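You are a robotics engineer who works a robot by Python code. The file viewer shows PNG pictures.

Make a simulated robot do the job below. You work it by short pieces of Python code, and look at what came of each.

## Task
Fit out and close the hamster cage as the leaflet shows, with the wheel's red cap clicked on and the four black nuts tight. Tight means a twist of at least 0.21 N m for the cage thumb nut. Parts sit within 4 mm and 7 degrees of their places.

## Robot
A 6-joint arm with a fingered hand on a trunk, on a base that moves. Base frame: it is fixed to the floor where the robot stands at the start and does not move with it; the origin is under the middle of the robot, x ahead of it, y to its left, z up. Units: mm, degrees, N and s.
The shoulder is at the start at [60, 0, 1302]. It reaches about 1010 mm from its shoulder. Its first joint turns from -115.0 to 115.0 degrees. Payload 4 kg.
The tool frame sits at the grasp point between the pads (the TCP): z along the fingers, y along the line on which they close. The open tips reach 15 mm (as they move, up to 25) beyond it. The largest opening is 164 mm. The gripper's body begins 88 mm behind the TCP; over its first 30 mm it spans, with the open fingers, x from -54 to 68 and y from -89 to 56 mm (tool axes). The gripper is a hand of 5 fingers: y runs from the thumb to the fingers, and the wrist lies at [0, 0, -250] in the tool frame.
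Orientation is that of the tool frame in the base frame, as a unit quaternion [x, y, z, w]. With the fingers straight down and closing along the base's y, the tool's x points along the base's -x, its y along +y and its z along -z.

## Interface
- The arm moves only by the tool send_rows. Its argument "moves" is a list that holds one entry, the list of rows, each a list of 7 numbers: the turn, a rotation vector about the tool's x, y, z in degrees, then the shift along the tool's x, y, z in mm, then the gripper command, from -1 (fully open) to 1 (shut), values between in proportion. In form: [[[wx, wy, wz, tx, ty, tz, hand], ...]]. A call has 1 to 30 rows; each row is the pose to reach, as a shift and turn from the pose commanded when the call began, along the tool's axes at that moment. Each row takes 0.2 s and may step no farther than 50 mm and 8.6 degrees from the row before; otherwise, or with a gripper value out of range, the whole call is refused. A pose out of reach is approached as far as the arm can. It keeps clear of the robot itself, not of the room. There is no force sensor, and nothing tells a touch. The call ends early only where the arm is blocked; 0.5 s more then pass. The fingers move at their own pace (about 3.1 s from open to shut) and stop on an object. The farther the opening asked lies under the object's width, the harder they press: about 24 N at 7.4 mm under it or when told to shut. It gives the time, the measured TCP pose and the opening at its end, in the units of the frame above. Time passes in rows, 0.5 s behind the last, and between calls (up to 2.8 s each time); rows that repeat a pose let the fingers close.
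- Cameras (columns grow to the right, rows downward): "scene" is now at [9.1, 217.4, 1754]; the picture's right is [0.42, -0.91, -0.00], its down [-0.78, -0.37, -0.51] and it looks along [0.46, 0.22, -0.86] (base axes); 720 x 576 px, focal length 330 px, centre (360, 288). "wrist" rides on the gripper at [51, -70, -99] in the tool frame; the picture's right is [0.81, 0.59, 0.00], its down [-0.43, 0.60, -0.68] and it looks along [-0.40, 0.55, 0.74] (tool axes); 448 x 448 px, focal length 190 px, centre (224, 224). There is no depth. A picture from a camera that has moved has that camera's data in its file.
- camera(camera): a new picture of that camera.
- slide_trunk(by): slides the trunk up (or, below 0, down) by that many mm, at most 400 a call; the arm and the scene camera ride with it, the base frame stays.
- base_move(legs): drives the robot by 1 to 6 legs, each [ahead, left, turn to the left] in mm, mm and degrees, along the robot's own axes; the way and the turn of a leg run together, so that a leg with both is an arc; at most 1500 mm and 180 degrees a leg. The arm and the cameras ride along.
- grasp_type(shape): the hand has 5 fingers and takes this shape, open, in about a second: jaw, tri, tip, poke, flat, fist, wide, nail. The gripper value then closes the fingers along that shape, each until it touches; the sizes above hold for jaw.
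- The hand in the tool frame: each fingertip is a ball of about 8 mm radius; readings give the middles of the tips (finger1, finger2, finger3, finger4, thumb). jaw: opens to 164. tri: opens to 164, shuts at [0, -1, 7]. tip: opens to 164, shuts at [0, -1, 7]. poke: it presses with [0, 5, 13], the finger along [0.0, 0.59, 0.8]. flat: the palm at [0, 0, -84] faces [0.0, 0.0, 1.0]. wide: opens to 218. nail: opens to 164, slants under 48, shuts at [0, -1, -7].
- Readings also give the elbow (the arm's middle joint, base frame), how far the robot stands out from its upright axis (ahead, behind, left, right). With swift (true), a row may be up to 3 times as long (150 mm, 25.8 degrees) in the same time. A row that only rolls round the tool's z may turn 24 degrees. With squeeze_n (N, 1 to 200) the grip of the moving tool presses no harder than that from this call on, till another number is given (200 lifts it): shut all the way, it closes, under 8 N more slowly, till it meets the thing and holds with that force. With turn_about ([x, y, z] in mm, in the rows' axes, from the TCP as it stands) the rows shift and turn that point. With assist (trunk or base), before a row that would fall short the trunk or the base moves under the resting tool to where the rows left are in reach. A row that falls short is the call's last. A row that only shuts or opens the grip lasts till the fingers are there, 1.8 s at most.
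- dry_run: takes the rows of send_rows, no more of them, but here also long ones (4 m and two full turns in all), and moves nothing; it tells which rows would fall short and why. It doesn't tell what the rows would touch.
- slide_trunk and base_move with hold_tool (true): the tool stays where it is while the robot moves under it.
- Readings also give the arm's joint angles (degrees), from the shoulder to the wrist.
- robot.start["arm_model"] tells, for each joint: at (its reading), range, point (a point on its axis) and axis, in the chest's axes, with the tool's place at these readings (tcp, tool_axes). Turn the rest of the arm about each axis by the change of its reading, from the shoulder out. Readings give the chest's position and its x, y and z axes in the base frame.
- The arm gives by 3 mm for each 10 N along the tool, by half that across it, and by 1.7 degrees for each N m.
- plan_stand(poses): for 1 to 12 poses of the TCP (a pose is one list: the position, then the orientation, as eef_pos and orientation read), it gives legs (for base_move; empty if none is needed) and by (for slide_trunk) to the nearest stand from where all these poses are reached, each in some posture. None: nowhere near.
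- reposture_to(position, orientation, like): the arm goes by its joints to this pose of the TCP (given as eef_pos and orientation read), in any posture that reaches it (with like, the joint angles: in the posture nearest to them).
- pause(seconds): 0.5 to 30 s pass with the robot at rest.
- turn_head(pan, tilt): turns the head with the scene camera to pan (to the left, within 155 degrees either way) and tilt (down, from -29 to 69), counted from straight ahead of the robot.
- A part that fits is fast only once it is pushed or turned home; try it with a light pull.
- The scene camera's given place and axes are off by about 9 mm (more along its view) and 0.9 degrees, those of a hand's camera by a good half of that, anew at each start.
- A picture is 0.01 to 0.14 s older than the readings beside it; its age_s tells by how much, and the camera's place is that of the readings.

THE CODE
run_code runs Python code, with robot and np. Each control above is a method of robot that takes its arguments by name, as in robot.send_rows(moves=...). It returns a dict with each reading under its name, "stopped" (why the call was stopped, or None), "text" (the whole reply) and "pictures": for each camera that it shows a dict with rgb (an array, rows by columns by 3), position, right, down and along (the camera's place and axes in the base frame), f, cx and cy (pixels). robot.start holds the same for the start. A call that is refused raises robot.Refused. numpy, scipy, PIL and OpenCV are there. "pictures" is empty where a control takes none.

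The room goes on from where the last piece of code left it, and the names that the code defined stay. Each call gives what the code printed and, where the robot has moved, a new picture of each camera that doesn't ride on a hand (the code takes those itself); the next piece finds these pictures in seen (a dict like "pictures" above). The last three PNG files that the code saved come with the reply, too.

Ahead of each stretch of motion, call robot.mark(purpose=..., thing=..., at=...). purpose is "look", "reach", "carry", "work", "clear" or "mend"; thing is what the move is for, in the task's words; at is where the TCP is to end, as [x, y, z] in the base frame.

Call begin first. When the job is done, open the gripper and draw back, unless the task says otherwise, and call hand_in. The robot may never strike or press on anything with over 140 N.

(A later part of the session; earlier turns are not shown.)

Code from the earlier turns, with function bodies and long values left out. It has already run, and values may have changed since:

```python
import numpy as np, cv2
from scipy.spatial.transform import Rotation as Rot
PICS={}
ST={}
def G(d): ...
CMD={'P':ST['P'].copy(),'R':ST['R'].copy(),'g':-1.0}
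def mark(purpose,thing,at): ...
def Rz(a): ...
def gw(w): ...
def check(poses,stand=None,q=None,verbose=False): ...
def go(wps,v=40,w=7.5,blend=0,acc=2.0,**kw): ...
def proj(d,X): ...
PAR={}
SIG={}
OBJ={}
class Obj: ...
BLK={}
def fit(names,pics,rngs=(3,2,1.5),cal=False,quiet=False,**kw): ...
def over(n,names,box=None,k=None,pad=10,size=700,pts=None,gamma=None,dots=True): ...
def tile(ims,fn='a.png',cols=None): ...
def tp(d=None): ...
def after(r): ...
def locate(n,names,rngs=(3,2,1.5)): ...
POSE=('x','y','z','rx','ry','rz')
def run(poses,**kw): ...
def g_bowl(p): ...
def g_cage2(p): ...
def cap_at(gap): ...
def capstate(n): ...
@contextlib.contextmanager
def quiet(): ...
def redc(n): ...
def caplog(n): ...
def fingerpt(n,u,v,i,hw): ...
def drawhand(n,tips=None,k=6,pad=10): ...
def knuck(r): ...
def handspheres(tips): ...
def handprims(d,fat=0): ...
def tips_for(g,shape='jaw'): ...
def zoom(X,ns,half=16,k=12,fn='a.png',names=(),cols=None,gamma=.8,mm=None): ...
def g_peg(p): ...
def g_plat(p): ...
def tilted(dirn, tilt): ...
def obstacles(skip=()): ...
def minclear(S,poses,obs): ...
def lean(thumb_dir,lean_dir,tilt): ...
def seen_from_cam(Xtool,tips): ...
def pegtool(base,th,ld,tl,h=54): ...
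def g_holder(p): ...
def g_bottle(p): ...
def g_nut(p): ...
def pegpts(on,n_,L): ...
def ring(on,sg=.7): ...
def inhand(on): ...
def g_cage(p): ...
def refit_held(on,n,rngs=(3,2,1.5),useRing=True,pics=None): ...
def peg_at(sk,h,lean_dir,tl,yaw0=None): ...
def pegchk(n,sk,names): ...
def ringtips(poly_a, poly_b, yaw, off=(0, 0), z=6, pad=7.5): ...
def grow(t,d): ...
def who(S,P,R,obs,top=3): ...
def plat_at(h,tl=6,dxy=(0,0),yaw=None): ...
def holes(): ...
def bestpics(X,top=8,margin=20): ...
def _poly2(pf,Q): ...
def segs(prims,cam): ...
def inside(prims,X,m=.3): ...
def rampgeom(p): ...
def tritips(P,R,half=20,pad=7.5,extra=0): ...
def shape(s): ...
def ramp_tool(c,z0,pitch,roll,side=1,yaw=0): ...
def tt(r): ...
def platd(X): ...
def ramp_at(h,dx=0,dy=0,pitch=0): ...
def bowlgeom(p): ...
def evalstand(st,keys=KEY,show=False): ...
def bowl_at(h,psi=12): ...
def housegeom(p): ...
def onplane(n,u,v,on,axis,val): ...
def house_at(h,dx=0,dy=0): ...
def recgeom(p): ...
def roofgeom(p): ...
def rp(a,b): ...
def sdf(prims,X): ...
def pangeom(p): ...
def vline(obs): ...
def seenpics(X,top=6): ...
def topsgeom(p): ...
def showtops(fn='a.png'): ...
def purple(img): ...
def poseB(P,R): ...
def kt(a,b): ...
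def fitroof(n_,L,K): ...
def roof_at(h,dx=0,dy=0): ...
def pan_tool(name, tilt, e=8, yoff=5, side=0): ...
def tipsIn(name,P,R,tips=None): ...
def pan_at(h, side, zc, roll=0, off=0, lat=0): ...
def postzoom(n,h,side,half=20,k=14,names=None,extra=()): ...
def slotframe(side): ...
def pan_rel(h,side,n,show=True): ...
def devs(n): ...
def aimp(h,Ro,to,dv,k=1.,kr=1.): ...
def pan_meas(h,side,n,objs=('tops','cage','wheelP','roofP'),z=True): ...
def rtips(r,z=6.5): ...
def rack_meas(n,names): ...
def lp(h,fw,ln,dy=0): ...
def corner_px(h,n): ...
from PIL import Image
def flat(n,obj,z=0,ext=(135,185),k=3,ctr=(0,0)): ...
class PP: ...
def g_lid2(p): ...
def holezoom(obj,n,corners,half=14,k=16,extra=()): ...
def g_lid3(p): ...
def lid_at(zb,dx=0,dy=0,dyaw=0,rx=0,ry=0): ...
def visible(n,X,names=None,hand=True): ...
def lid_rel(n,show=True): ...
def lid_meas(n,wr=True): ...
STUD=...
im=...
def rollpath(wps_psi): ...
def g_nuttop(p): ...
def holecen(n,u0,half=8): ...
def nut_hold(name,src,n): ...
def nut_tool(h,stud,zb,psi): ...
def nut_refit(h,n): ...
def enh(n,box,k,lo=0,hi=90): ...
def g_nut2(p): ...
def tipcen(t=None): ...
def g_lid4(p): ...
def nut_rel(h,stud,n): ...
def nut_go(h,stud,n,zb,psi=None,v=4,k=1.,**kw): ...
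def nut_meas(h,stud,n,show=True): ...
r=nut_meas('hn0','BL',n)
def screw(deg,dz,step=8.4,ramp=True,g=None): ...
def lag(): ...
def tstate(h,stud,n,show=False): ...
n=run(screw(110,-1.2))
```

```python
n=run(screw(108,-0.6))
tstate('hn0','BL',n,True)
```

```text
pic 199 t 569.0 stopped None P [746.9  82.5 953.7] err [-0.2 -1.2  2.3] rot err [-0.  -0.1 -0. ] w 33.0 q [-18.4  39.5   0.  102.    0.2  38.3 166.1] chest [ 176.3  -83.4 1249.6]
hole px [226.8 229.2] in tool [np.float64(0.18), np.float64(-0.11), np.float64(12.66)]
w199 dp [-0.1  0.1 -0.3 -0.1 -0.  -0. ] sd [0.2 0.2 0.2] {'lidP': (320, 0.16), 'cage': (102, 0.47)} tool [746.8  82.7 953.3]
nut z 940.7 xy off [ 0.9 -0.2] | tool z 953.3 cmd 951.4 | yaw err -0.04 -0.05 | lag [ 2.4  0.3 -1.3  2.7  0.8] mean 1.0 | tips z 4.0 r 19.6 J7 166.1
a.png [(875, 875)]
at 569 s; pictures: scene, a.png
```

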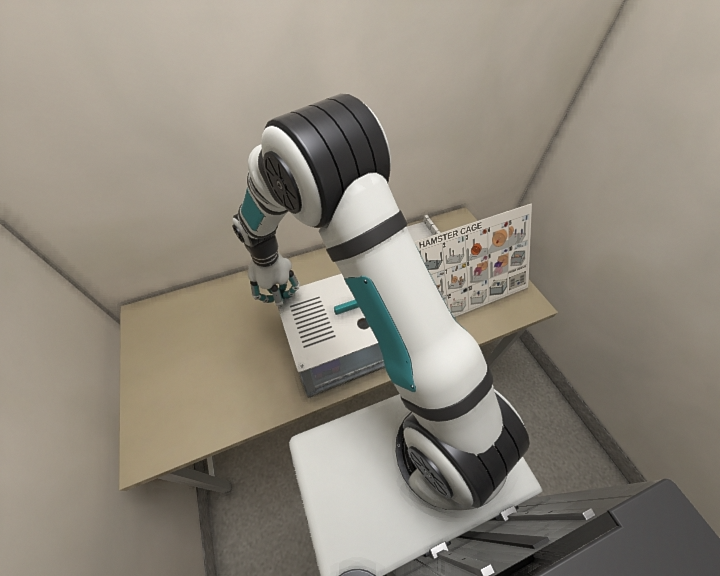

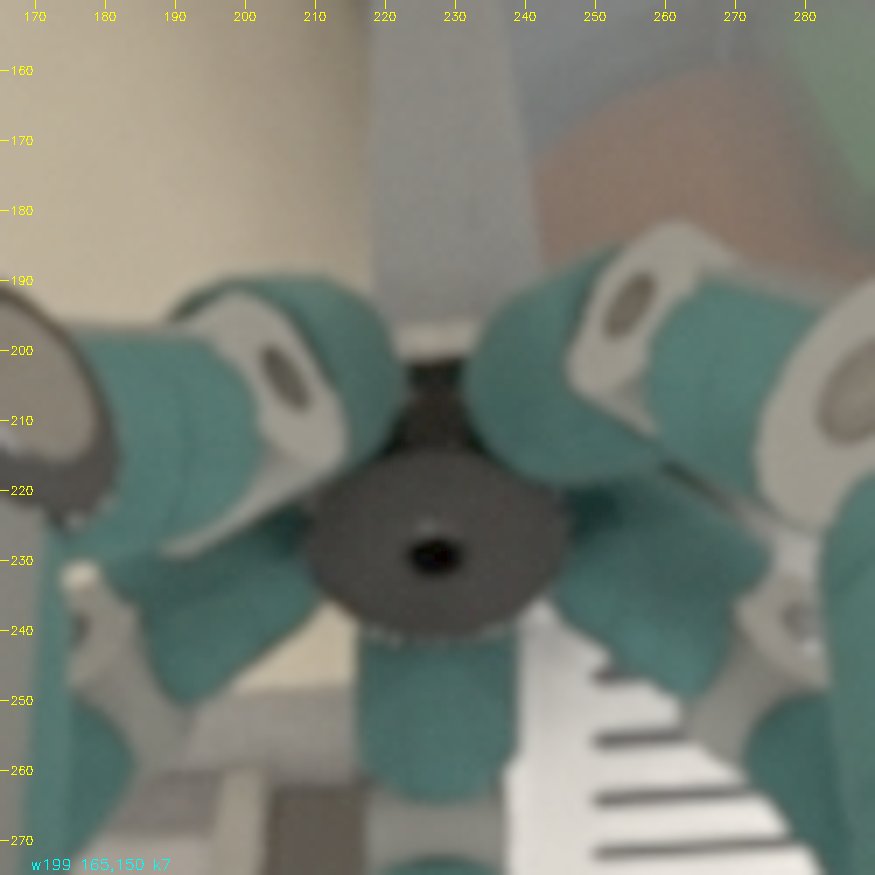

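```python
n=go([(CMD['P']+[0,0,5],None,None)],v=3,acc=1)
tstate('hn0','BL',n,True)
```

```text
pic 200 t 569.8 stopped None P [746.4  83.1 954.7] err [-0.7 -0.6 -1.6] rot err [-0.  -0.1 -0.1] w 33.5 q [-18.4  39.1   0.  102.3   0.2  38.4 166. ] chest [ 177.4  -84.  1248.7]
hole px [226.1 228.2] in tool [np.float64(-0.12), np.float64(-0.36), np.float64(13.64)]
w200 dp [-0.6  0.2 -0.7  0.   0.   0. ] sd [0.2 0.2 0.2] {'lidP': (311, 0.16), 'cage': (99, 0.46)} tool [745.8  83.3 954.1]
nut z 940.4 xy off [-0.   0.8] | tool z 954.1 cmd 956.4 | yaw err -0.07 -0.06 | lag [ 2.4  1.4 -1.3  2.7  0.8] mean 1.2 | tips z 4.1 r 19.8 J7 166.0
a.png [(875, 875)]
at 570 s; pictures: scene, a.png
```

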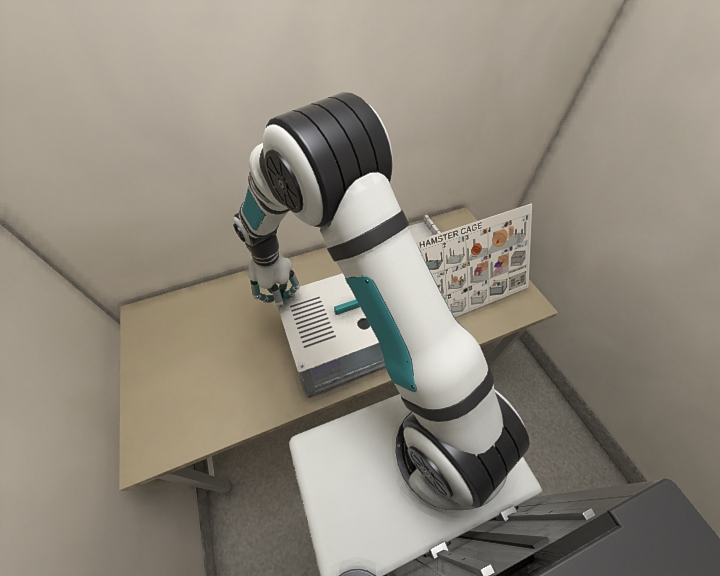

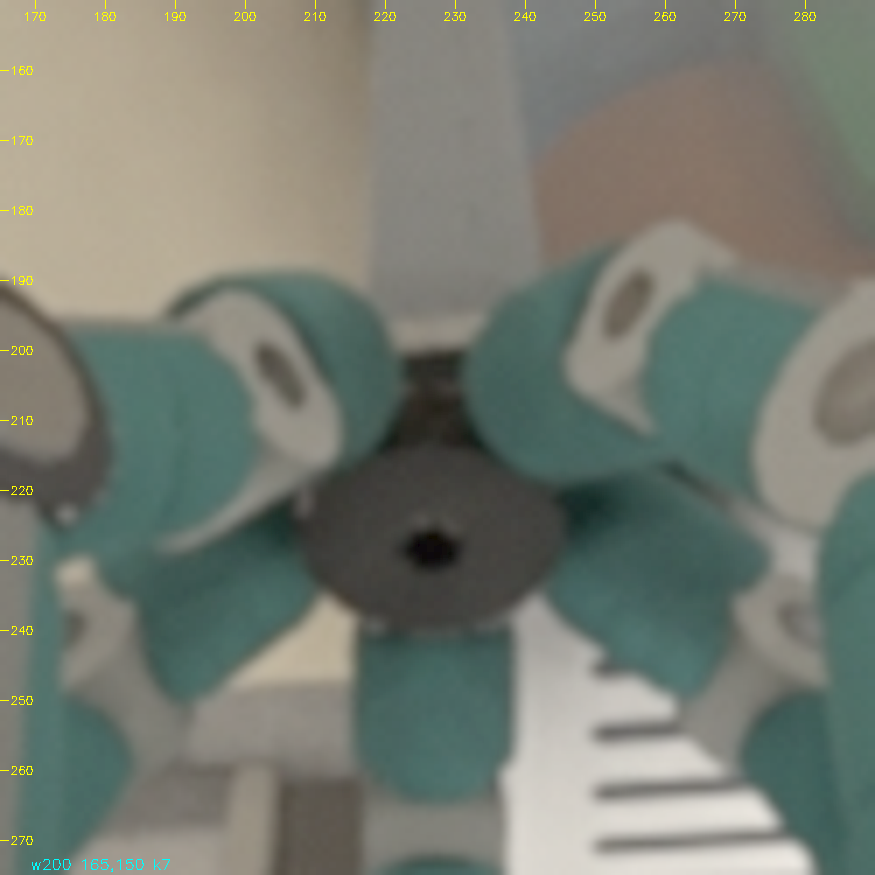

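```python
def unwind(deg,g,P=None,step=22.):
    P0=CMD['P'].copy() if P is None else np.array(P);R0=CMD['R'].copy()
    k=int(np.ceil(deg/step))+1;wt=np.ones(k);wt[0]=wt[-1]=.5;s=np.cumsum(wt)/wt.sum()
    return [(P0,Rz(deg*x)@R0,g) for x in s]
Pc=CMD['P']+[0,0,-1.8]
n=run([(Pc,CMD['R'],gw(34)),(Pc,CMD['R'],gw(44)),(Pc,CMD['R'],gw(44))])
print(tipcen(),ST['tips'][:,2])
if tipcen()[1]>25:
    pl=unwind(330,gw(44));print(len(pl));check(pl)
    n=run(pl)
    locate(n,['lidP','cage'],rngs=(2,1.5,1.2));print(ST['tips'])
    Obj('nBL',g_nut2,dict(x=(STUD['BL'][0],.3),y=(STUD['BL'][1],.3),z=(940,2),h='nut0.h',r='nut0.r',hole='nut0.hole'),pics=[201,999]);OBJ['hn0'].pics=[190,200]
    fit(['nBL'],['w%d'%n],(2,1.5,1.2),only=['x','y','z'])
    tile([over('w%d'%n,['nBL','lidP'],(165,150,290,275),7,gamma=.6)],'a.png')
```

```text
pic 201 t 571.4 stopped None P [746.6  83.  953.8] err [-0.5 -0.8 -0.8] rot err [ 0.1 -0.2  0. ] w 43.4 q [-18.4  39.3   0.  102.2   0.2  38.3 166. ] chest [ 177.1  -84.2 1248.9]
(array([-0.6, -0.2]), np.float64(29.31695718351815)) [6.7 5.6 6.1 7.  6.3]
16
16 rows; max err 0.0 qmin [ -18.3   39.8  101.5    0.    38.7 -163.8] qmax [-18.3  39.8 101.6   0.   38.7 155.2] max step 22.003230530207453 end [ -18.3   39.8  101.5    0.    38.7 -163.8]
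pic 202 t 575.0 stopped None P [746.9  84.3 954.7] err [-0.1  0.6  0.1] rot err [-0.   0.1  0.3] w 44.2 q [ -18.5   39.4    0.   101.9    0.1   38.5 -164.1] chest [ 177.1  -84.3 1248.9]
w202 dp [-0.5 -0.5  0.   0.  -0.2  0. ] sd [0.2 0.1 0.2] {'lidP': (185, 0.21), 'cage': (89, 0.56)} tool [746.4  83.8 954.7]
[[ 29.   -8.8   7.2]
 [ 18.   24.7   6.5]
 [-16.7  23.4   6.1]
 [-29.2  -9.8   7. ]
 [ -0.2 -30.5   6.3]]
nBL {'x': '745.90+-0.25', 'y': '82.38+-0.19', 'z': '940.82+-0.31', 'h': np.float64(14.07), 'r': np.float64(13.82)}
nBL     {'w202': (24, 0.34)}
a.png [(875, 875)]
at 575 s; pictures: scene, a.png
```

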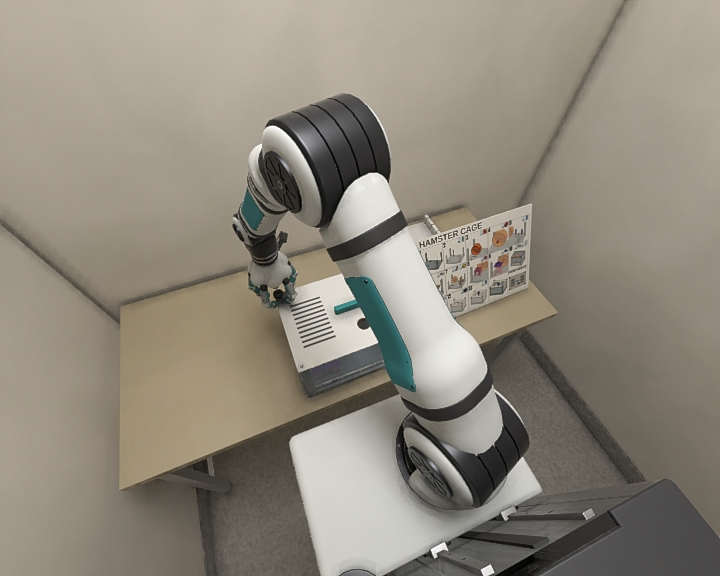

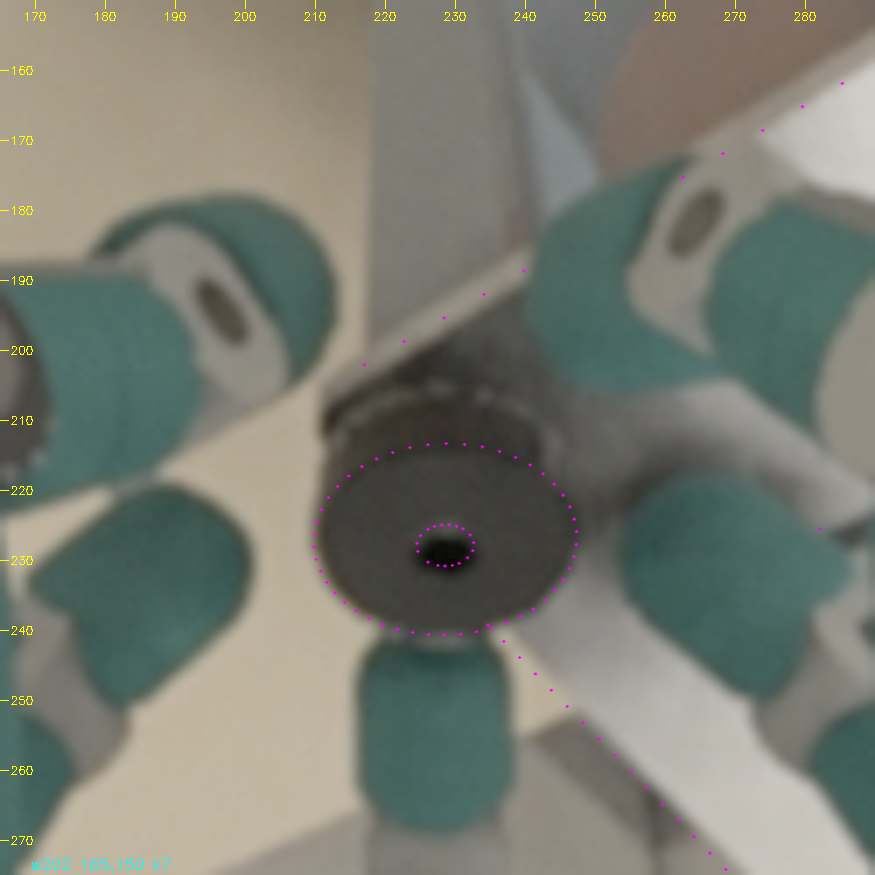

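```python
Pc=CMD['P']+[-.4,-1.0,-1.2]
run([(Pc,CMD['R'],gw(w_)) for w_ in (35,28,18,18)],squeeze_n=10)
OBJ['hn0'].pics=[190,999];OBJ['nBL'].pics=[202,202]
n=max(int(k[1:]) for k in PICS if k[1:].isdigit());tstate('hn0','BL',n)
n=run(screw(165,-0.6))
tstate('hn0','BL',n,True)
```

```text
pic 203 t 577.2 stopped None P [745.1  83.7 952.8] err [-1.5  1.  -0.6] rot err [-0. -0.  0.] w 31.3 q [ -18.5   39.5    0.   102.1    0.2   38.2 -163.9] chest [ 177.   -84.1 1248.9]
hole px [226.9 229.8] in tool [np.float64(0.22), np.float64(-0.02), np.float64(12.19)]
w203 dp [ 0.5  0.4 -1.2  0.   0.  -0. ] sd [0.1 0.1 0.1] {'lidP': (338, 0.2), 'cage': (90, 0.31)} tool [745.6  84.1 951.6]
nut z 939.4 xy off [-0.4  1.1] | tool z 951.6 cmd 953.4 | yaw err 0.00 -0.00 | lag [-1.5  1.6  1.9 -0.1  2.6] mean 0.9 | tips z 4.9 r 19.2 J7 -163.9
pic 204 t 581.8 stopped None P [746.8  81.8 951.9] err [ 0.1 -0.9 -0.9] rot err [ 0.  -0.2  0.1] w 30.9 q [-18.4  39.3   0.  102.4  -0.1  37.9   1.2] chest [ 177.5  -83.9 1248.8]
hole px [227.5 229.8] in tool [np.float64(0.57), np.float64(0.16), np.float64(12.12)]
w204 dp [-0.1  0.  -0.6 -0.  -0.   0. ] sd [0.  0.1 0.1] {'lidP': (493, 0.35), 'cage': (106, 0.28)} tool [746.7  81.8 951.3]
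nut z 939.1 xy off [ 0.6 -0.3] | tool z 951.3 cmd 952.8 | yaw err 0.07 0.12 | lag [-1.5  1.2 -3.1 -0.1  0.3] mean -0.6 | tips z 4.8 r 19.6 J7 1.2
a.png [(875, 875)]
at 582 s; pictures: scene, a.png
```

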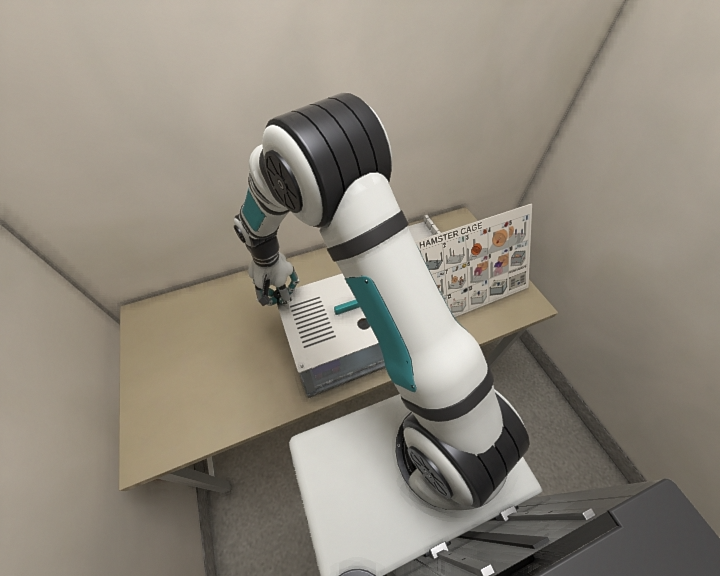

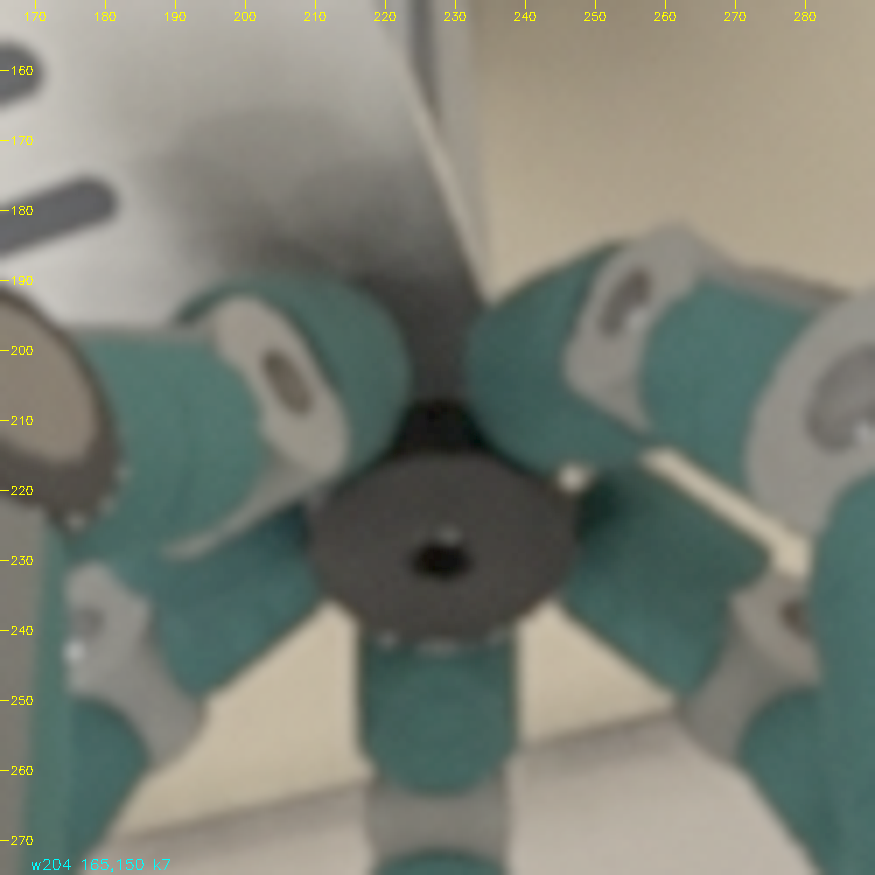

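```python
n=run(screw(165,-0.8))
tstate('hn0','BL',n,True)
```

```text
pic 205 t 586.5 stopped None P [747.   83.2 951.8] err [ 0.3  0.5 -0.1] rot err [-0.1 -0.2 -0.1] w 31.1 q [-18.4  39.5   0.  102.3   0.   37.8 166.3] chest [ 177.9  -82.1 1249.3]
hole px [226.7 230.4] in tool [np.float64(0.11), np.float64(-0.1), np.float64(11.59)]
w205 dp [-1.3  0.3 -1.   0.  -0.  -0. ] sd [0.2 0.2 0.2] {'lidP': (302, 0.17), 'cage': (97, 0.37)} tool [745.7  83.5 950.8]
nut z 939.2 xy off [-0.1  0.7] | tool z 950.8 cmd 952.0 | yaw err -0.09 -0.11 | lag [-1.5  3.5 -3.1 -0.2 -0.6] mean -0.4 | tips z 4.9 r 19.5 J7 166.3
a.png [(875, 875)]
at 586 s; pictures: scene, a.png
```

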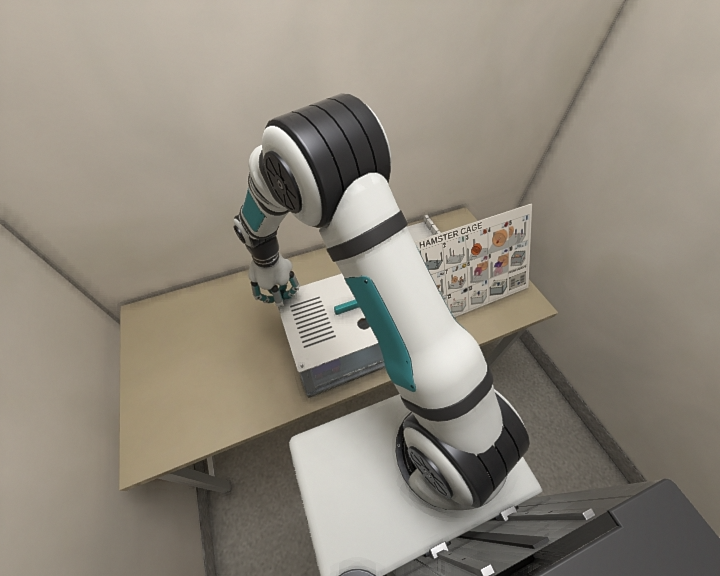

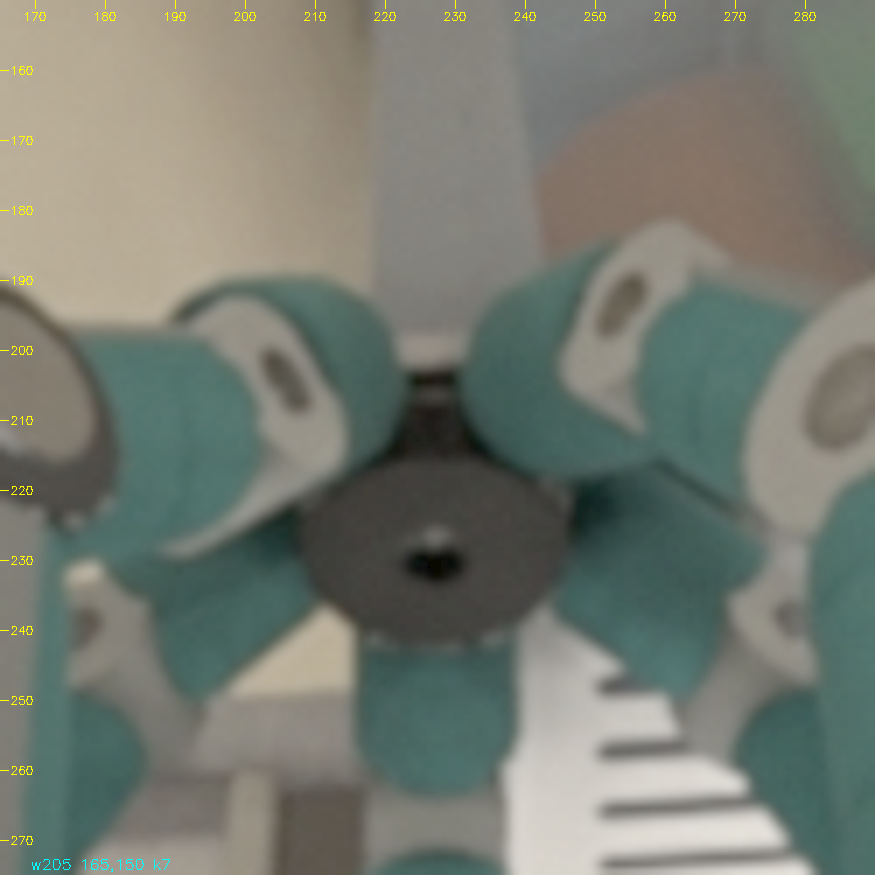

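```python
def prof(n,u0=225,u1=229,v0=190,v1=248):
    return G('w%d'%n)['rgb'][v0:v1,u0:u1+1].astype(float).mean((1,2))
for k in (199,200,205):
    p=prof(k);print(k,np.round(p).astype(int).tolist())
def nutcen(n):
    # centre of the top face from its outline
    o=OBJ['hn0'];sv={k:PAR['hn0.'+k] for k in 'xyz'};sg={k:SIG['hn0.'+k] for k in 'xyz'}
    g=o.geom;o.geom=lambda p:[('scyl',(0,0,4),(0,0,p.h),p.r),('circ',(0,0,p.h),(0,0,1),p.r)]
    SIG['hn0.x']=SIG['hn0.y']=2;SIG['hn0.z']=0;BLK.pop(('hn0','w%d'%n),None)
    fit(['hn0'],['w%d'%n],(2,1.5,1.2),only=POSE,quiet=True);c=proj('w%d'%n,o.W([0,0,PAR['nut0.h']],G('w%d'%n)));BLK.pop(('hn0','w%d'%n),None)
    o.geom=g
    for k in 'xyz': PAR['hn0.'+k]=sv[k];SIG['hn0.'+k]=sg[k]
    return c
for k in (196,199,200,203,204,205):
    c=nutcen(k);zs=np.arange(948,958,.02);uv=proj('w%d'%k,np.c_[np.full_like(zs,STUD['BL'][0]),np.full_like(zs,STUD['BL'][1]),zs]);i=np.argmin(np.abs(uv[:,1]-c[1]));print(k,c,uv[i],'nut bottom z',round(zs[i]-14.07,2))
```

```text
199 [80, 79, 76, 76, 75, 78, 90, 101, 106, 97, 70, 33, 11, 8, 9, 11, 13, 12, 11, 11, 11, 11, 11, 13, 17, 23, 25, 25, 25, 26, 27, 28, 28, 29, 35, 39, 27, 8, 2, 1, 2, 6, 17, 26, 27, 27, 26, 26, 26, 26, 29, 35, 37, 38, 41, 44, 46, 47]
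200 [77, 75, 74, 74, 76, 84, 92, 94, 87, 62, 29, 13, 14, 14, 17, 19, 15, 11, 10, 11, 12, 12, 12, 15, 20, 23, 23, 23, 25, 25, 26, 27, 28, 31, 32, 24, 9, 3, 2, 2, 6, 16, 23, 24, 25, 25, 25, 25, 25, 28, 34, 34, 36, 40, 43, 44, 46, 47]
205 [79, 77, 76, 74, 73, 73, 72, 79, 90, 94, 90, 73, 43, 14, 6, 16, 23, 17, 9, 8, 8, 8, 9, 9, 11, 15, 22, 25, 25, 25, 25, 26, 26, 27, 29, 39, 50, 41, 20, 3, 1, 2, 7, 18, 25, 27, 27, 27, 26, 26, 26, 30, 38, 38, 37, 40, 44, 45]
196 [226.7 230.8] [227.6 230.4] nut bottom z 943.91
199 [226.9 227.8] [226.6 227.8] nut bottom z 938.19
200 [225.  228.4] [227.3 228.4] nut bottom z 940.63
203 [227.3 228.8] [227.9 228.8] nut bottom z 939.47
204 [227.7 228.8] [227.6 228.8] nut bottom z 938.85
205 [227.  229.5] [227.7 229.5] nut bottom z 938.61
at 586 s; pictures: none, as the robot has not moved
```

```python
def roll(deg,step=20.):
    return unwind(-deg,CMD['g'],step=step) if deg<0 else [(CMD['P'].copy(),Rz(-deg*x)@CMD['R'],CMD['g']) for x in np.cumsum(np.r_[.5,np.ones(int(np.ceil(deg/step))-1),.5])/np.ceil(deg/step)]
def regrip(back,sq,up=2.5,dxy=(0,0),dz=0):
    P0=CMD['P'].copy();R0=CMD['R'].copy();Pu=P0+[0,0,up]
    pl=[(P0+[0,0,up*.5],R0,gw(33)),(Pu,R0,gw(44)),(Pu,R0,gw(44))]
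    run(pl)
    assert tipcen()[1]>25,'not open'
    pl=unwind(back,gw(44));R1=pl[-1][1];Pc=P0+[dxy[0],dxy[1],dz]
    pl+=[(Pu*.5+Pc*.5,R1,gw(35)),(Pc,R1,gw(28)),(Pc,R1,gw(18)),(Pc,R1,gw(18))]
    return run(pl,squeeze_n=sq)
n=regrip(330,10)
tstate('hn0','BL',n)
pl=roll(330,18);print(len(pl))
n=run(pl)
tstate('hn0','BL',n,True);print(np.round(prof(n)).astype(int).tolist())
```

```text
pic 206 t 587.6 stopped None P [746.6  80.8 953.7] err [-0.1 -1.9 -0.8] rot err [-0.  -0.2 -0. ] w 43.4 q [-18.3  39.3   0.  102.2   0.1  38.4 166.1] chest [ 178.6  -83.6 1249.3]
pic 207 t 592.6 stopped None P [747.4  84.4 952.1] err [0.7 1.7 0.1] rot err [-0.1 -0.1  0.1] w 23.2 q [ -18.5   39.6    0.   101.9    0.1   38.3 -164. ] chest [ 178.4  -83.5 1249.3]
hole px [227.8 229.9] in tool [np.float64(0.63), np.float64(0.25), np.float64(12.08)]
w207 dp [-0.7 -0.3 -0.6  0.   0.1 -0. ] sd [0.2 0.1 0.1] {'lidP': (324, 0.22), 'cage': (91, 0.35)} tool [746.7  84.2 951.5]
nut z 939.4 xy off [0.4 0.7] | tool z 951.5 cmd 952.0 | yaw err 0.14 0.12 | lag [-0.8 -1.2 -0.2 -1.4 -0.3] mean -0.8 | tips z 6.3 r 19.3 J7 -164.0
20
pic 208 t 597.0 stopped None P [746.5  84.5 950.6] err [-0.2  1.8 -1.4] rot err [-0.2  0.  -0.2] w 22.2 q [-18.5  39.6   0.  102.    0.   38.4 166.3] chest [ 178.8  -83.2 1249.3]
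hole px [227.2 229. ] in tool [np.float64(0.44), np.float64(-0.01), np.float64(12.8)]
w208 dp [ 0.8 -1.1  0.2  0.2  0.1  0.2] sd [0.2 0.2 0.2] {'lidP': (289, 0.17), 'cage': (90, 0.48)} tool [747.3  83.4 950.8]
nut z 938.0 xy off [1.4 0.3] | tool z 950.8 cmd 952.0 | yaw err -0.21 0.00 | lag [-0.  -0.2  0.2 -4.3 -3.9] mean -1.7 | tips z 4.9 r 16.3 J7 166.3
a.png [(875, 875)]
[80, 79, 77, 74, 72, 71, 70, 69, 68, 68, 65, 59, 50, 36, 28, 27, 24, 21, 19, 16, 12, 9, 6, 7, 13, 18, 21, 21, 22, 23, 24, 24, 24, 24, 31, 35, 23, 6, 2, 2, 4, 9, 18, 22, 23, 23, 22, 22, 21, 25, 33, 38, 41, 43, 44, 42, 42, 42]
at 597 s; pictures: scene, a.png
```

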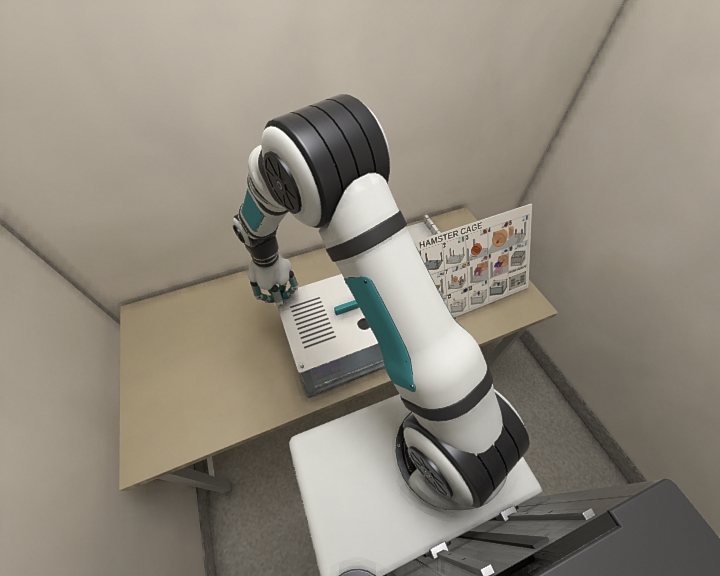

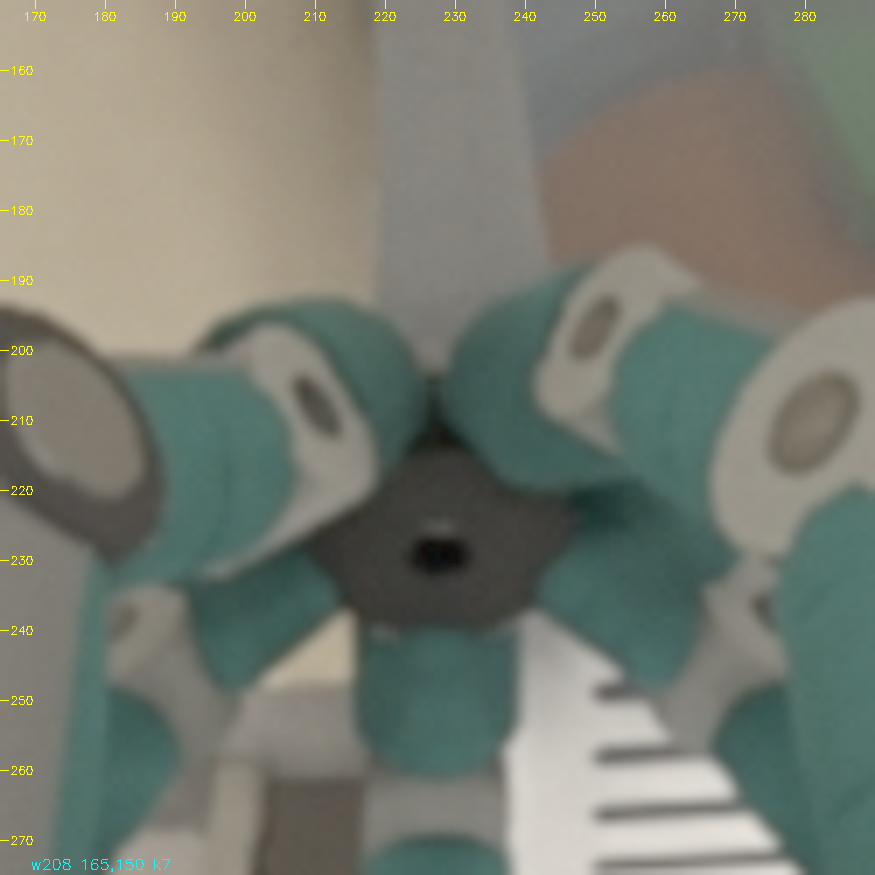

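```python
for k in (203,205,207,208):
    t=G('w%d'%k)['tips'];print(k,np.hypot(t[:,0],t[:,1]),t[:,2],G('w%d'%k)['q'])
print(ST['r']['text'])
ims=[over('w%d'%k,[],(120,160,340,340),4,gamma=.7,dots=False) for k in (205,207,208)];tile(ims,'a.png',3)
```

```text
203 [19.5 19.6 18.4 18.9 19.7] [5.  4.3 4.4 5.6 5.1] [ -18.5   39.5    0.   102.1    0.2   38.2 -163.9]
205 [19.5 19.3 19.3 20.  19.5] [5.  5.3 4.8 4.2 5.4] [-18.4  39.5   0.  102.3   0.   37.8 166.3]
207 [20.2 19.7 19.8 18.2 18.3] [6.3 6.8 6.7 5.8 6. ] [ -18.5   39.6    0.   101.9    0.1   38.3 -164. ]
208 [17.1 16.2 16.1 15.6 16.3] [5.2 5.6 4.6 4.7 4.5] [-18.5  39.6   0.  102.    0.   38.4 166.3]
time: 597.0
eef_pos: [526.4, 536.0, 950.4]
orientation: [0.986, -0.165, 0.0, 0.002]
gripper_width: 22.2
shape: jaw
fingertips: [[16.3, -5.3, 5.2], [9.6, 13.1, 5.6], [-9.5, 13.0, 4.6], [-15.2, -3.7, 4.7], [-1.1, -16.3, 4.5]]
joint angles: [-18.5, 39.6, 0.0, 102.0, 0.0, 38.4, 166.3]
elbow: [373.7, 298.2, 1494.8]
joints allow a turn about the tool's z of: [0.0, -340.0]
trunk travel left (down, up): [-777.0, 213.0]
robot x, y, heading: [190.5, 43.7, 38.9]
stands out: [687.0, 324.0, 308.0, 316.0]
chest position: [191.3, 47.9, 1249.3]
chest axes: [[0.7795, 0.6264, -0.0019], [-0.6264, 0.7795, -0.0019], [0.0003, 0.0026, 1.0]]
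head pan, tilt: [-22.0, 55.0]
a.png [(880, 720), (880, 720), (880, 720)]
at 597 s; pictures: none, as the robot has not moved
```

```python
import inspect
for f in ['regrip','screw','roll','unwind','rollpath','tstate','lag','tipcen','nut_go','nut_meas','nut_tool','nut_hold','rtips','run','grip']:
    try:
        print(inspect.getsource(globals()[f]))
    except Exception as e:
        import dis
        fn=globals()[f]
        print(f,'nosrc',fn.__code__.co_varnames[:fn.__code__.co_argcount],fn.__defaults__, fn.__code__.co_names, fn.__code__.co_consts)
print(ST.keys() if hasattr(ST,'keys') else dir(ST))
print(CMD)
```

```text
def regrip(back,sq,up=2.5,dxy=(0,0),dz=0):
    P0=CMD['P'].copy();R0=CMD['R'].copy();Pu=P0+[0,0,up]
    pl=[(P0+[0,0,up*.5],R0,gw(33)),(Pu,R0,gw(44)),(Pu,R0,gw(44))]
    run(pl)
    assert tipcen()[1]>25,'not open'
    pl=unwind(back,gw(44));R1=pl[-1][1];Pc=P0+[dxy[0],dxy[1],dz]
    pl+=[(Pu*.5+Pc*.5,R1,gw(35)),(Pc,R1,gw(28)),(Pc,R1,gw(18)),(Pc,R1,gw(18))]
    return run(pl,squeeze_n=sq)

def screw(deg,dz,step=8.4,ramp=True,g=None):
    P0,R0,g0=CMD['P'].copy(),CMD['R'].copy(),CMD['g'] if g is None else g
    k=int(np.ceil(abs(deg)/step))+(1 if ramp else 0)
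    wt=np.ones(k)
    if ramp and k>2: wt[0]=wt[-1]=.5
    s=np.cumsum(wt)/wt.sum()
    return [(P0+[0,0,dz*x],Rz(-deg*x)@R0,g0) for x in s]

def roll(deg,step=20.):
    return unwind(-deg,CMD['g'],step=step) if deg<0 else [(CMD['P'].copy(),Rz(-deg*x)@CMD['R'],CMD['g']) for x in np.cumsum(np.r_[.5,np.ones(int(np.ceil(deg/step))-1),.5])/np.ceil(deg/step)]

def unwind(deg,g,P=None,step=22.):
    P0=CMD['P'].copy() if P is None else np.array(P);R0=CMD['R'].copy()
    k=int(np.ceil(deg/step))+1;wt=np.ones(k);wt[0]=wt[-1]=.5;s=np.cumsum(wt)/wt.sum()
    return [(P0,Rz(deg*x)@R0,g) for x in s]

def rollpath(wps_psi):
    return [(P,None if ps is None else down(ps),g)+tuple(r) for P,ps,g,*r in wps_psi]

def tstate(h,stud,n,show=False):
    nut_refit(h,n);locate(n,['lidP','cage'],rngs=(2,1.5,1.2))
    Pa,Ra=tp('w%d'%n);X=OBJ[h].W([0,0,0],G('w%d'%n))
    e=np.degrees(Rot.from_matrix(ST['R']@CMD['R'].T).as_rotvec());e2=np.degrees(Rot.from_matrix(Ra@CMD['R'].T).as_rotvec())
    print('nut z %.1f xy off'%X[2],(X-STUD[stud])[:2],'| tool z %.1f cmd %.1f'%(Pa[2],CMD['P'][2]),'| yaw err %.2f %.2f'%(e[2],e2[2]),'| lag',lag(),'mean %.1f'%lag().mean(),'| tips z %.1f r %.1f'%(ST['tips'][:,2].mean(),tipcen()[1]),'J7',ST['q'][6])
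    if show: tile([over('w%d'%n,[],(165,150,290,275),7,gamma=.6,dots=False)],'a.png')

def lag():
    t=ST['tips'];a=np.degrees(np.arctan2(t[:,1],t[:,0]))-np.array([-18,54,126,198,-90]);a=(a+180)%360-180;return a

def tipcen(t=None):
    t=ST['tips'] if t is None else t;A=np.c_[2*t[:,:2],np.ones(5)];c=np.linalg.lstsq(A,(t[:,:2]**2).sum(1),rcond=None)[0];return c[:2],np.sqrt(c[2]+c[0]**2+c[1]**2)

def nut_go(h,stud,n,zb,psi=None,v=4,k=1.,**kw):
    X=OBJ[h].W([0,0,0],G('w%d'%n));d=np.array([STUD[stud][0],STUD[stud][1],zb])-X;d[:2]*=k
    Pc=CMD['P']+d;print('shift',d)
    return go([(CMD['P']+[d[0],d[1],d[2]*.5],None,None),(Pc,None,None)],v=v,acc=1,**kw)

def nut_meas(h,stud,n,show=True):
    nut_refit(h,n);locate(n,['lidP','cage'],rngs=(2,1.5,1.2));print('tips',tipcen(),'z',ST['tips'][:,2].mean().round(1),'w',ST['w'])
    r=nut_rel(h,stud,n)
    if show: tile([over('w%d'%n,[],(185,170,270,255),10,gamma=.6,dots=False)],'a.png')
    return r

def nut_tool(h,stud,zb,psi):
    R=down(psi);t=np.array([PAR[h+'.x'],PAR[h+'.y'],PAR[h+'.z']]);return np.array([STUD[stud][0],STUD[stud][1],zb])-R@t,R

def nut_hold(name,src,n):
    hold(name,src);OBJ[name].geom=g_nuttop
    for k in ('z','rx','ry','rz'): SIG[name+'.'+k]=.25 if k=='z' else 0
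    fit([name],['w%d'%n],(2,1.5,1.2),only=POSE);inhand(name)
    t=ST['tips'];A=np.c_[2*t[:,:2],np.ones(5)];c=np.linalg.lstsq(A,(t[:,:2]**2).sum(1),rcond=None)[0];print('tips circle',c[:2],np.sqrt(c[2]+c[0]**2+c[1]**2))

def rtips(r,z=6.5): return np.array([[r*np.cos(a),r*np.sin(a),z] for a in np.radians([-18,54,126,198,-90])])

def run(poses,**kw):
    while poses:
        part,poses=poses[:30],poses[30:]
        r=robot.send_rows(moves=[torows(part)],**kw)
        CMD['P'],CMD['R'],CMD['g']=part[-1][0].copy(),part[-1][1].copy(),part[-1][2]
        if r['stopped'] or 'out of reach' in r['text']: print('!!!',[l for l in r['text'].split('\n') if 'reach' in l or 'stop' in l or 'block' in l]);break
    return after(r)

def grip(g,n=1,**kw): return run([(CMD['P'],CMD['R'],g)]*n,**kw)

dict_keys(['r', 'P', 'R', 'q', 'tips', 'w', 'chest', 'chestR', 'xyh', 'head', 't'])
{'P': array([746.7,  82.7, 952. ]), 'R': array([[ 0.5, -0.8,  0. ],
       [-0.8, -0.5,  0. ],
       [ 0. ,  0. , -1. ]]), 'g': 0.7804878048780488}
at 597 s; pictures: none, as the robot has not moved
```

```python
def regrip(back,sq,up=2.5,dxy=(0,0),dz=0):
    P0=CMD['P'].copy();R0=CMD['R'].copy();Pu=P0+[0,0,up]
    pl=[(P0+[0,0,up*.5],R0,gw(35)),(Pu,R0,gw(44)),(Pu,R0,gw(44))]
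    run(pl)
    assert tipcen()[1]>25,'not open'
    pl=unwind(back,gw(44));R1=pl[-1][1];Pc=P0+[dxy[0],dxy[1],dz]
    pl+=[(Pu*.5+Pc*.5,R1,gw(40)),(Pc,R1,gw(37))]
    run(pl,squeeze_n=sq)
    n=run([(Pc,R1,gw(31)),(Pc,R1,gw(26)),(Pc,R1,gw(18))],squeeze_n=sq)
    print('w',ST['w'],'tips',tipcen(),'z',ST['tips'][:,2].round(1))
    return n
mark('work','back left black nut',CMD['P'])
n=regrip(330,12);print(n);tstate('hn0','BL',n,True)
```

```text
pic 209 t 598.0 stopped None P [746.2  81.  954.1] err [-0.4 -1.7 -0.4] rot err [-0.2  0.2  0.2] w 35.6 q [-18.3  39.4   0.  102.1  -0.1  38.7 166.1] chest [ 178.5  -83.6 1249.3]
Traceback (most recent call last):
  File "code339", line 13, in <module>
    n=regrip(330,12);print(n);tstate('hn0','BL',n,True)
  File "code339", line 5, in regrip
    assert tipcen()[1]>25,'not open'
           ^^^^^^^^^^^^^^
AssertionError: not open
at 598 s; pictures: scene
```

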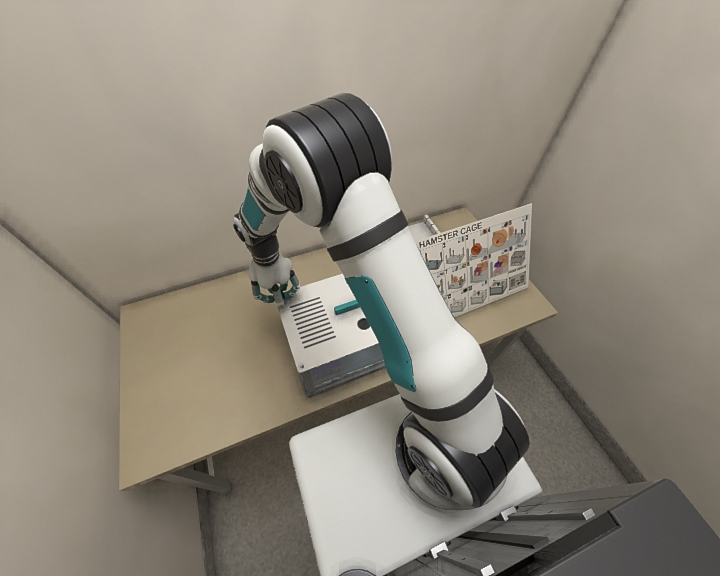

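```python
print(ST['tips'].round(1),tipcen(),np.hypot(ST['tips'][:,0],ST['tips'][:,1]).round(1),lag())
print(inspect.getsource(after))
r=robot.camera(camera='wrist');print(r['text'])
from PIL import Image
im=r['pictures']['wrist']['rgb']
Image.fromarray(im[130:320,130:320]).resize((950,950),Image.BICUBIC).save('a.png')
```

```text
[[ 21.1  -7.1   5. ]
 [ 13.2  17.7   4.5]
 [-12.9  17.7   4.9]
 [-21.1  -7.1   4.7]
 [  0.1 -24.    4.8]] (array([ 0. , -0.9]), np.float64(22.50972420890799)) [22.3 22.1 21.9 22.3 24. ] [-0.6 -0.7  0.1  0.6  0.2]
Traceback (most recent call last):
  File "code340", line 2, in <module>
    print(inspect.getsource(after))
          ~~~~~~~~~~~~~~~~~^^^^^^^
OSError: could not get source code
at 598 s; pictures: none, as the robot has not moved
```

```python
r=robot.camera(camera='wrist');print(r['text'])
from PIL import Image
im=r['pictures']['wrist']['rgb']
Image.fromarray(im[130:320,130:320]).resize((950,950),Image.BICUBIC).save('a.png')
```

```text
taken
at 598 s; pictures: a.png
```

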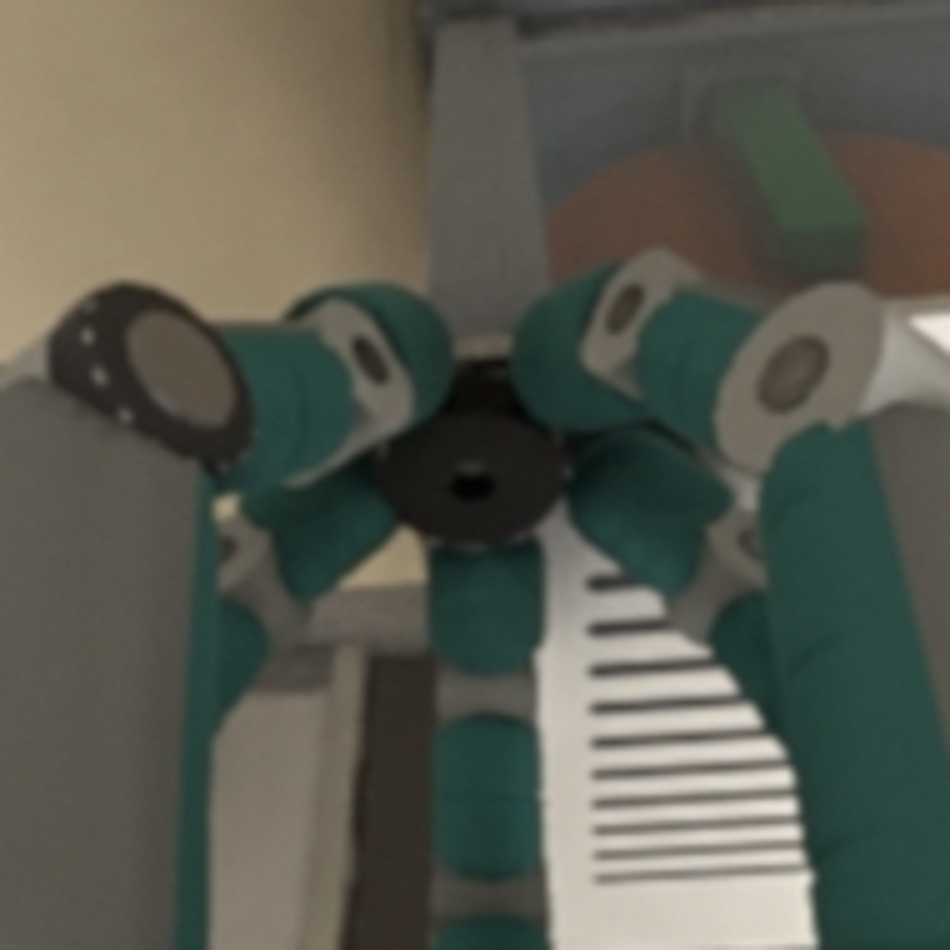

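```python
print(ST['r']['text'])
ims=[PICS['w208']['rgb'],PICS['w209']['rgb'],im]
Image.fromarray(np.hstack([np.array(Image.fromarray(i[150:300,150:300]).resize((600,600),Image.BICUBIC)) for i in ims])).save('a.png')
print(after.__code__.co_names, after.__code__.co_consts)
```

```text
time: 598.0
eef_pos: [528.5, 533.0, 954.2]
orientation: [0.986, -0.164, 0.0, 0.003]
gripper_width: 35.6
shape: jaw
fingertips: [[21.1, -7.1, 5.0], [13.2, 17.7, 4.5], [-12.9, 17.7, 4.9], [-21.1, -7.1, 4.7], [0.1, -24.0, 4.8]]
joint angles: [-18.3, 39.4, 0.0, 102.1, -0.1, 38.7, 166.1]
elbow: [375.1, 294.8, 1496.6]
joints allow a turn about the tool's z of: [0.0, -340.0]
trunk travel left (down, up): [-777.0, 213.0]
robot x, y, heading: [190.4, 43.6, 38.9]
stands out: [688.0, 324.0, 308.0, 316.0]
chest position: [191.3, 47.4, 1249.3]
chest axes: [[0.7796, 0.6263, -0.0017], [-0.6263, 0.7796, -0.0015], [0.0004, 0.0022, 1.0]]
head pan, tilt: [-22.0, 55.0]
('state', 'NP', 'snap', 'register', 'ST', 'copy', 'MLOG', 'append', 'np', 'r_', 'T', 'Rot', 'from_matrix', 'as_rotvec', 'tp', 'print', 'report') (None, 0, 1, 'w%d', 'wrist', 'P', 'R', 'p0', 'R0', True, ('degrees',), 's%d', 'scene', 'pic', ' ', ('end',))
at 598 s; pictures: a.png
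```

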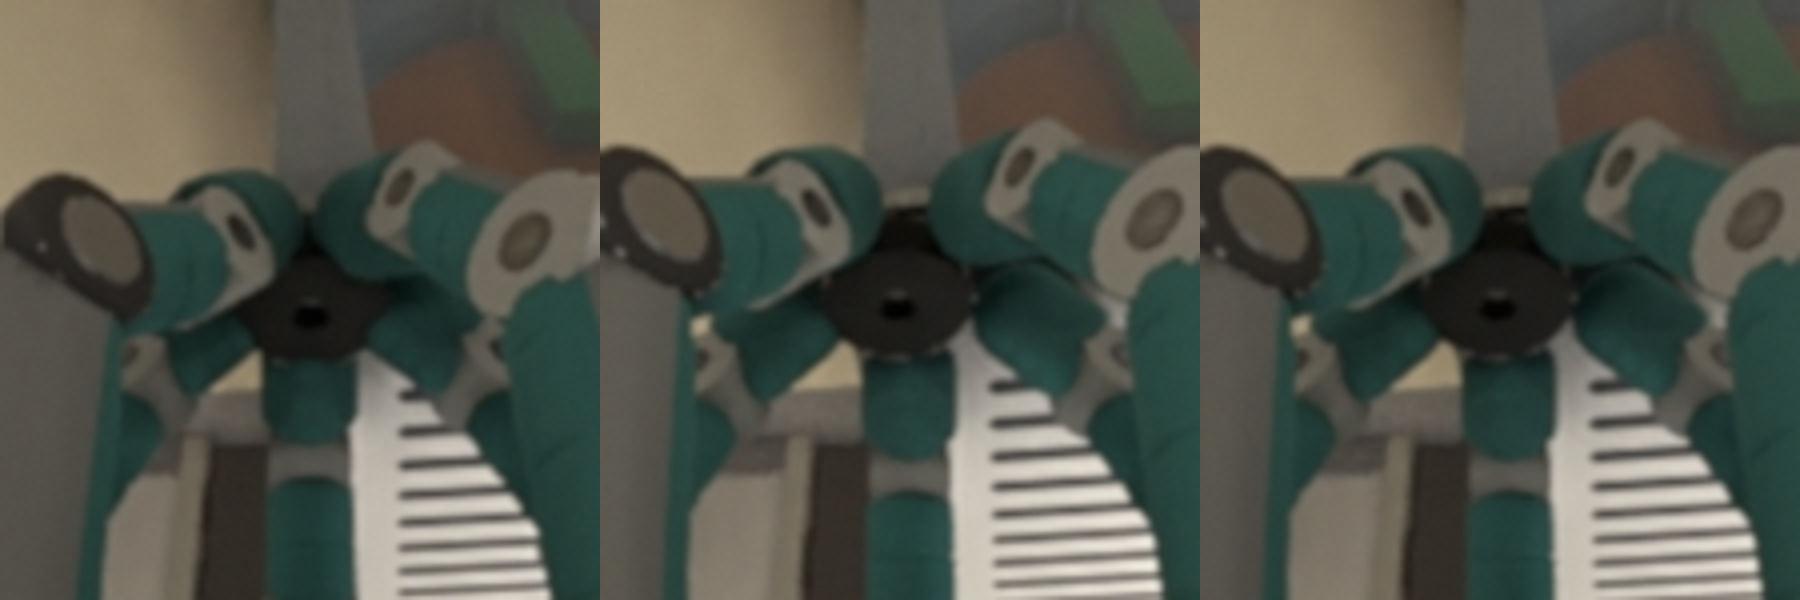

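```python
n=run([(CMD['P'],CMD['R'],gw(50))]);print(tipcen(),ST['tips'].round(1))
```

```text
pic 210 t 598.8 stopped None P [746.1  81.2 954.1] err [-0.6 -1.6 -0.4] rot err [-0.4  0.2  0.2] w 50.4 q [-18.4  39.4   0.  102.   -0.1  38.8 166. ] chest [ 178.6  -83.5 1249.3]
(array([-0.3,  0. ]), np.float64(32.660669784191725)) [[ 29.9 -10.8   5.8]
 [ 19.   26.7   7.5]
 [-18.8  27.1   6.4]
 [-30.8 -10.5   5.9]
 [ -0.2 -33.2   5.4]]
at 599 s; pictures: scene
```

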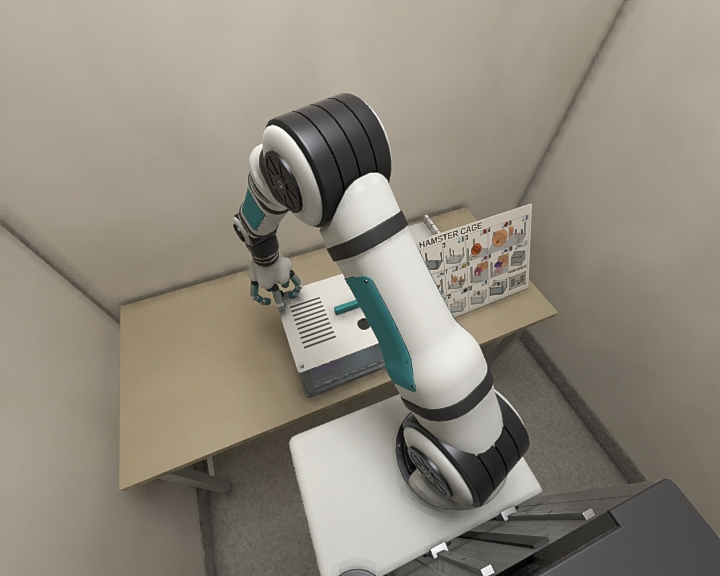

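```python
locate(210,['lidP','cage'],rngs=(2,1.5,1.2))
print({k:round(v,2) for k,v in PAR.items() if k.startswith('nBL.')}, OBJ['nBL'].pics)
tile([over('w210',[],(170,150,285,265),8,gamma=.55,dots=False)],'a.png')
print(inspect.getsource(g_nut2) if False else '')
```

```text
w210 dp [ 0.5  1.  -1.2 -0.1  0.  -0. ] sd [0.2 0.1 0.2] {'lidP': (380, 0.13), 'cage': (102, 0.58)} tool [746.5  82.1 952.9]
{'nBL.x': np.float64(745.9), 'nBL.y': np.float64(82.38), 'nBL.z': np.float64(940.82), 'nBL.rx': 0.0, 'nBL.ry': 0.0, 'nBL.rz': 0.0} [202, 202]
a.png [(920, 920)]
at 599 s; pictures: a.png
```

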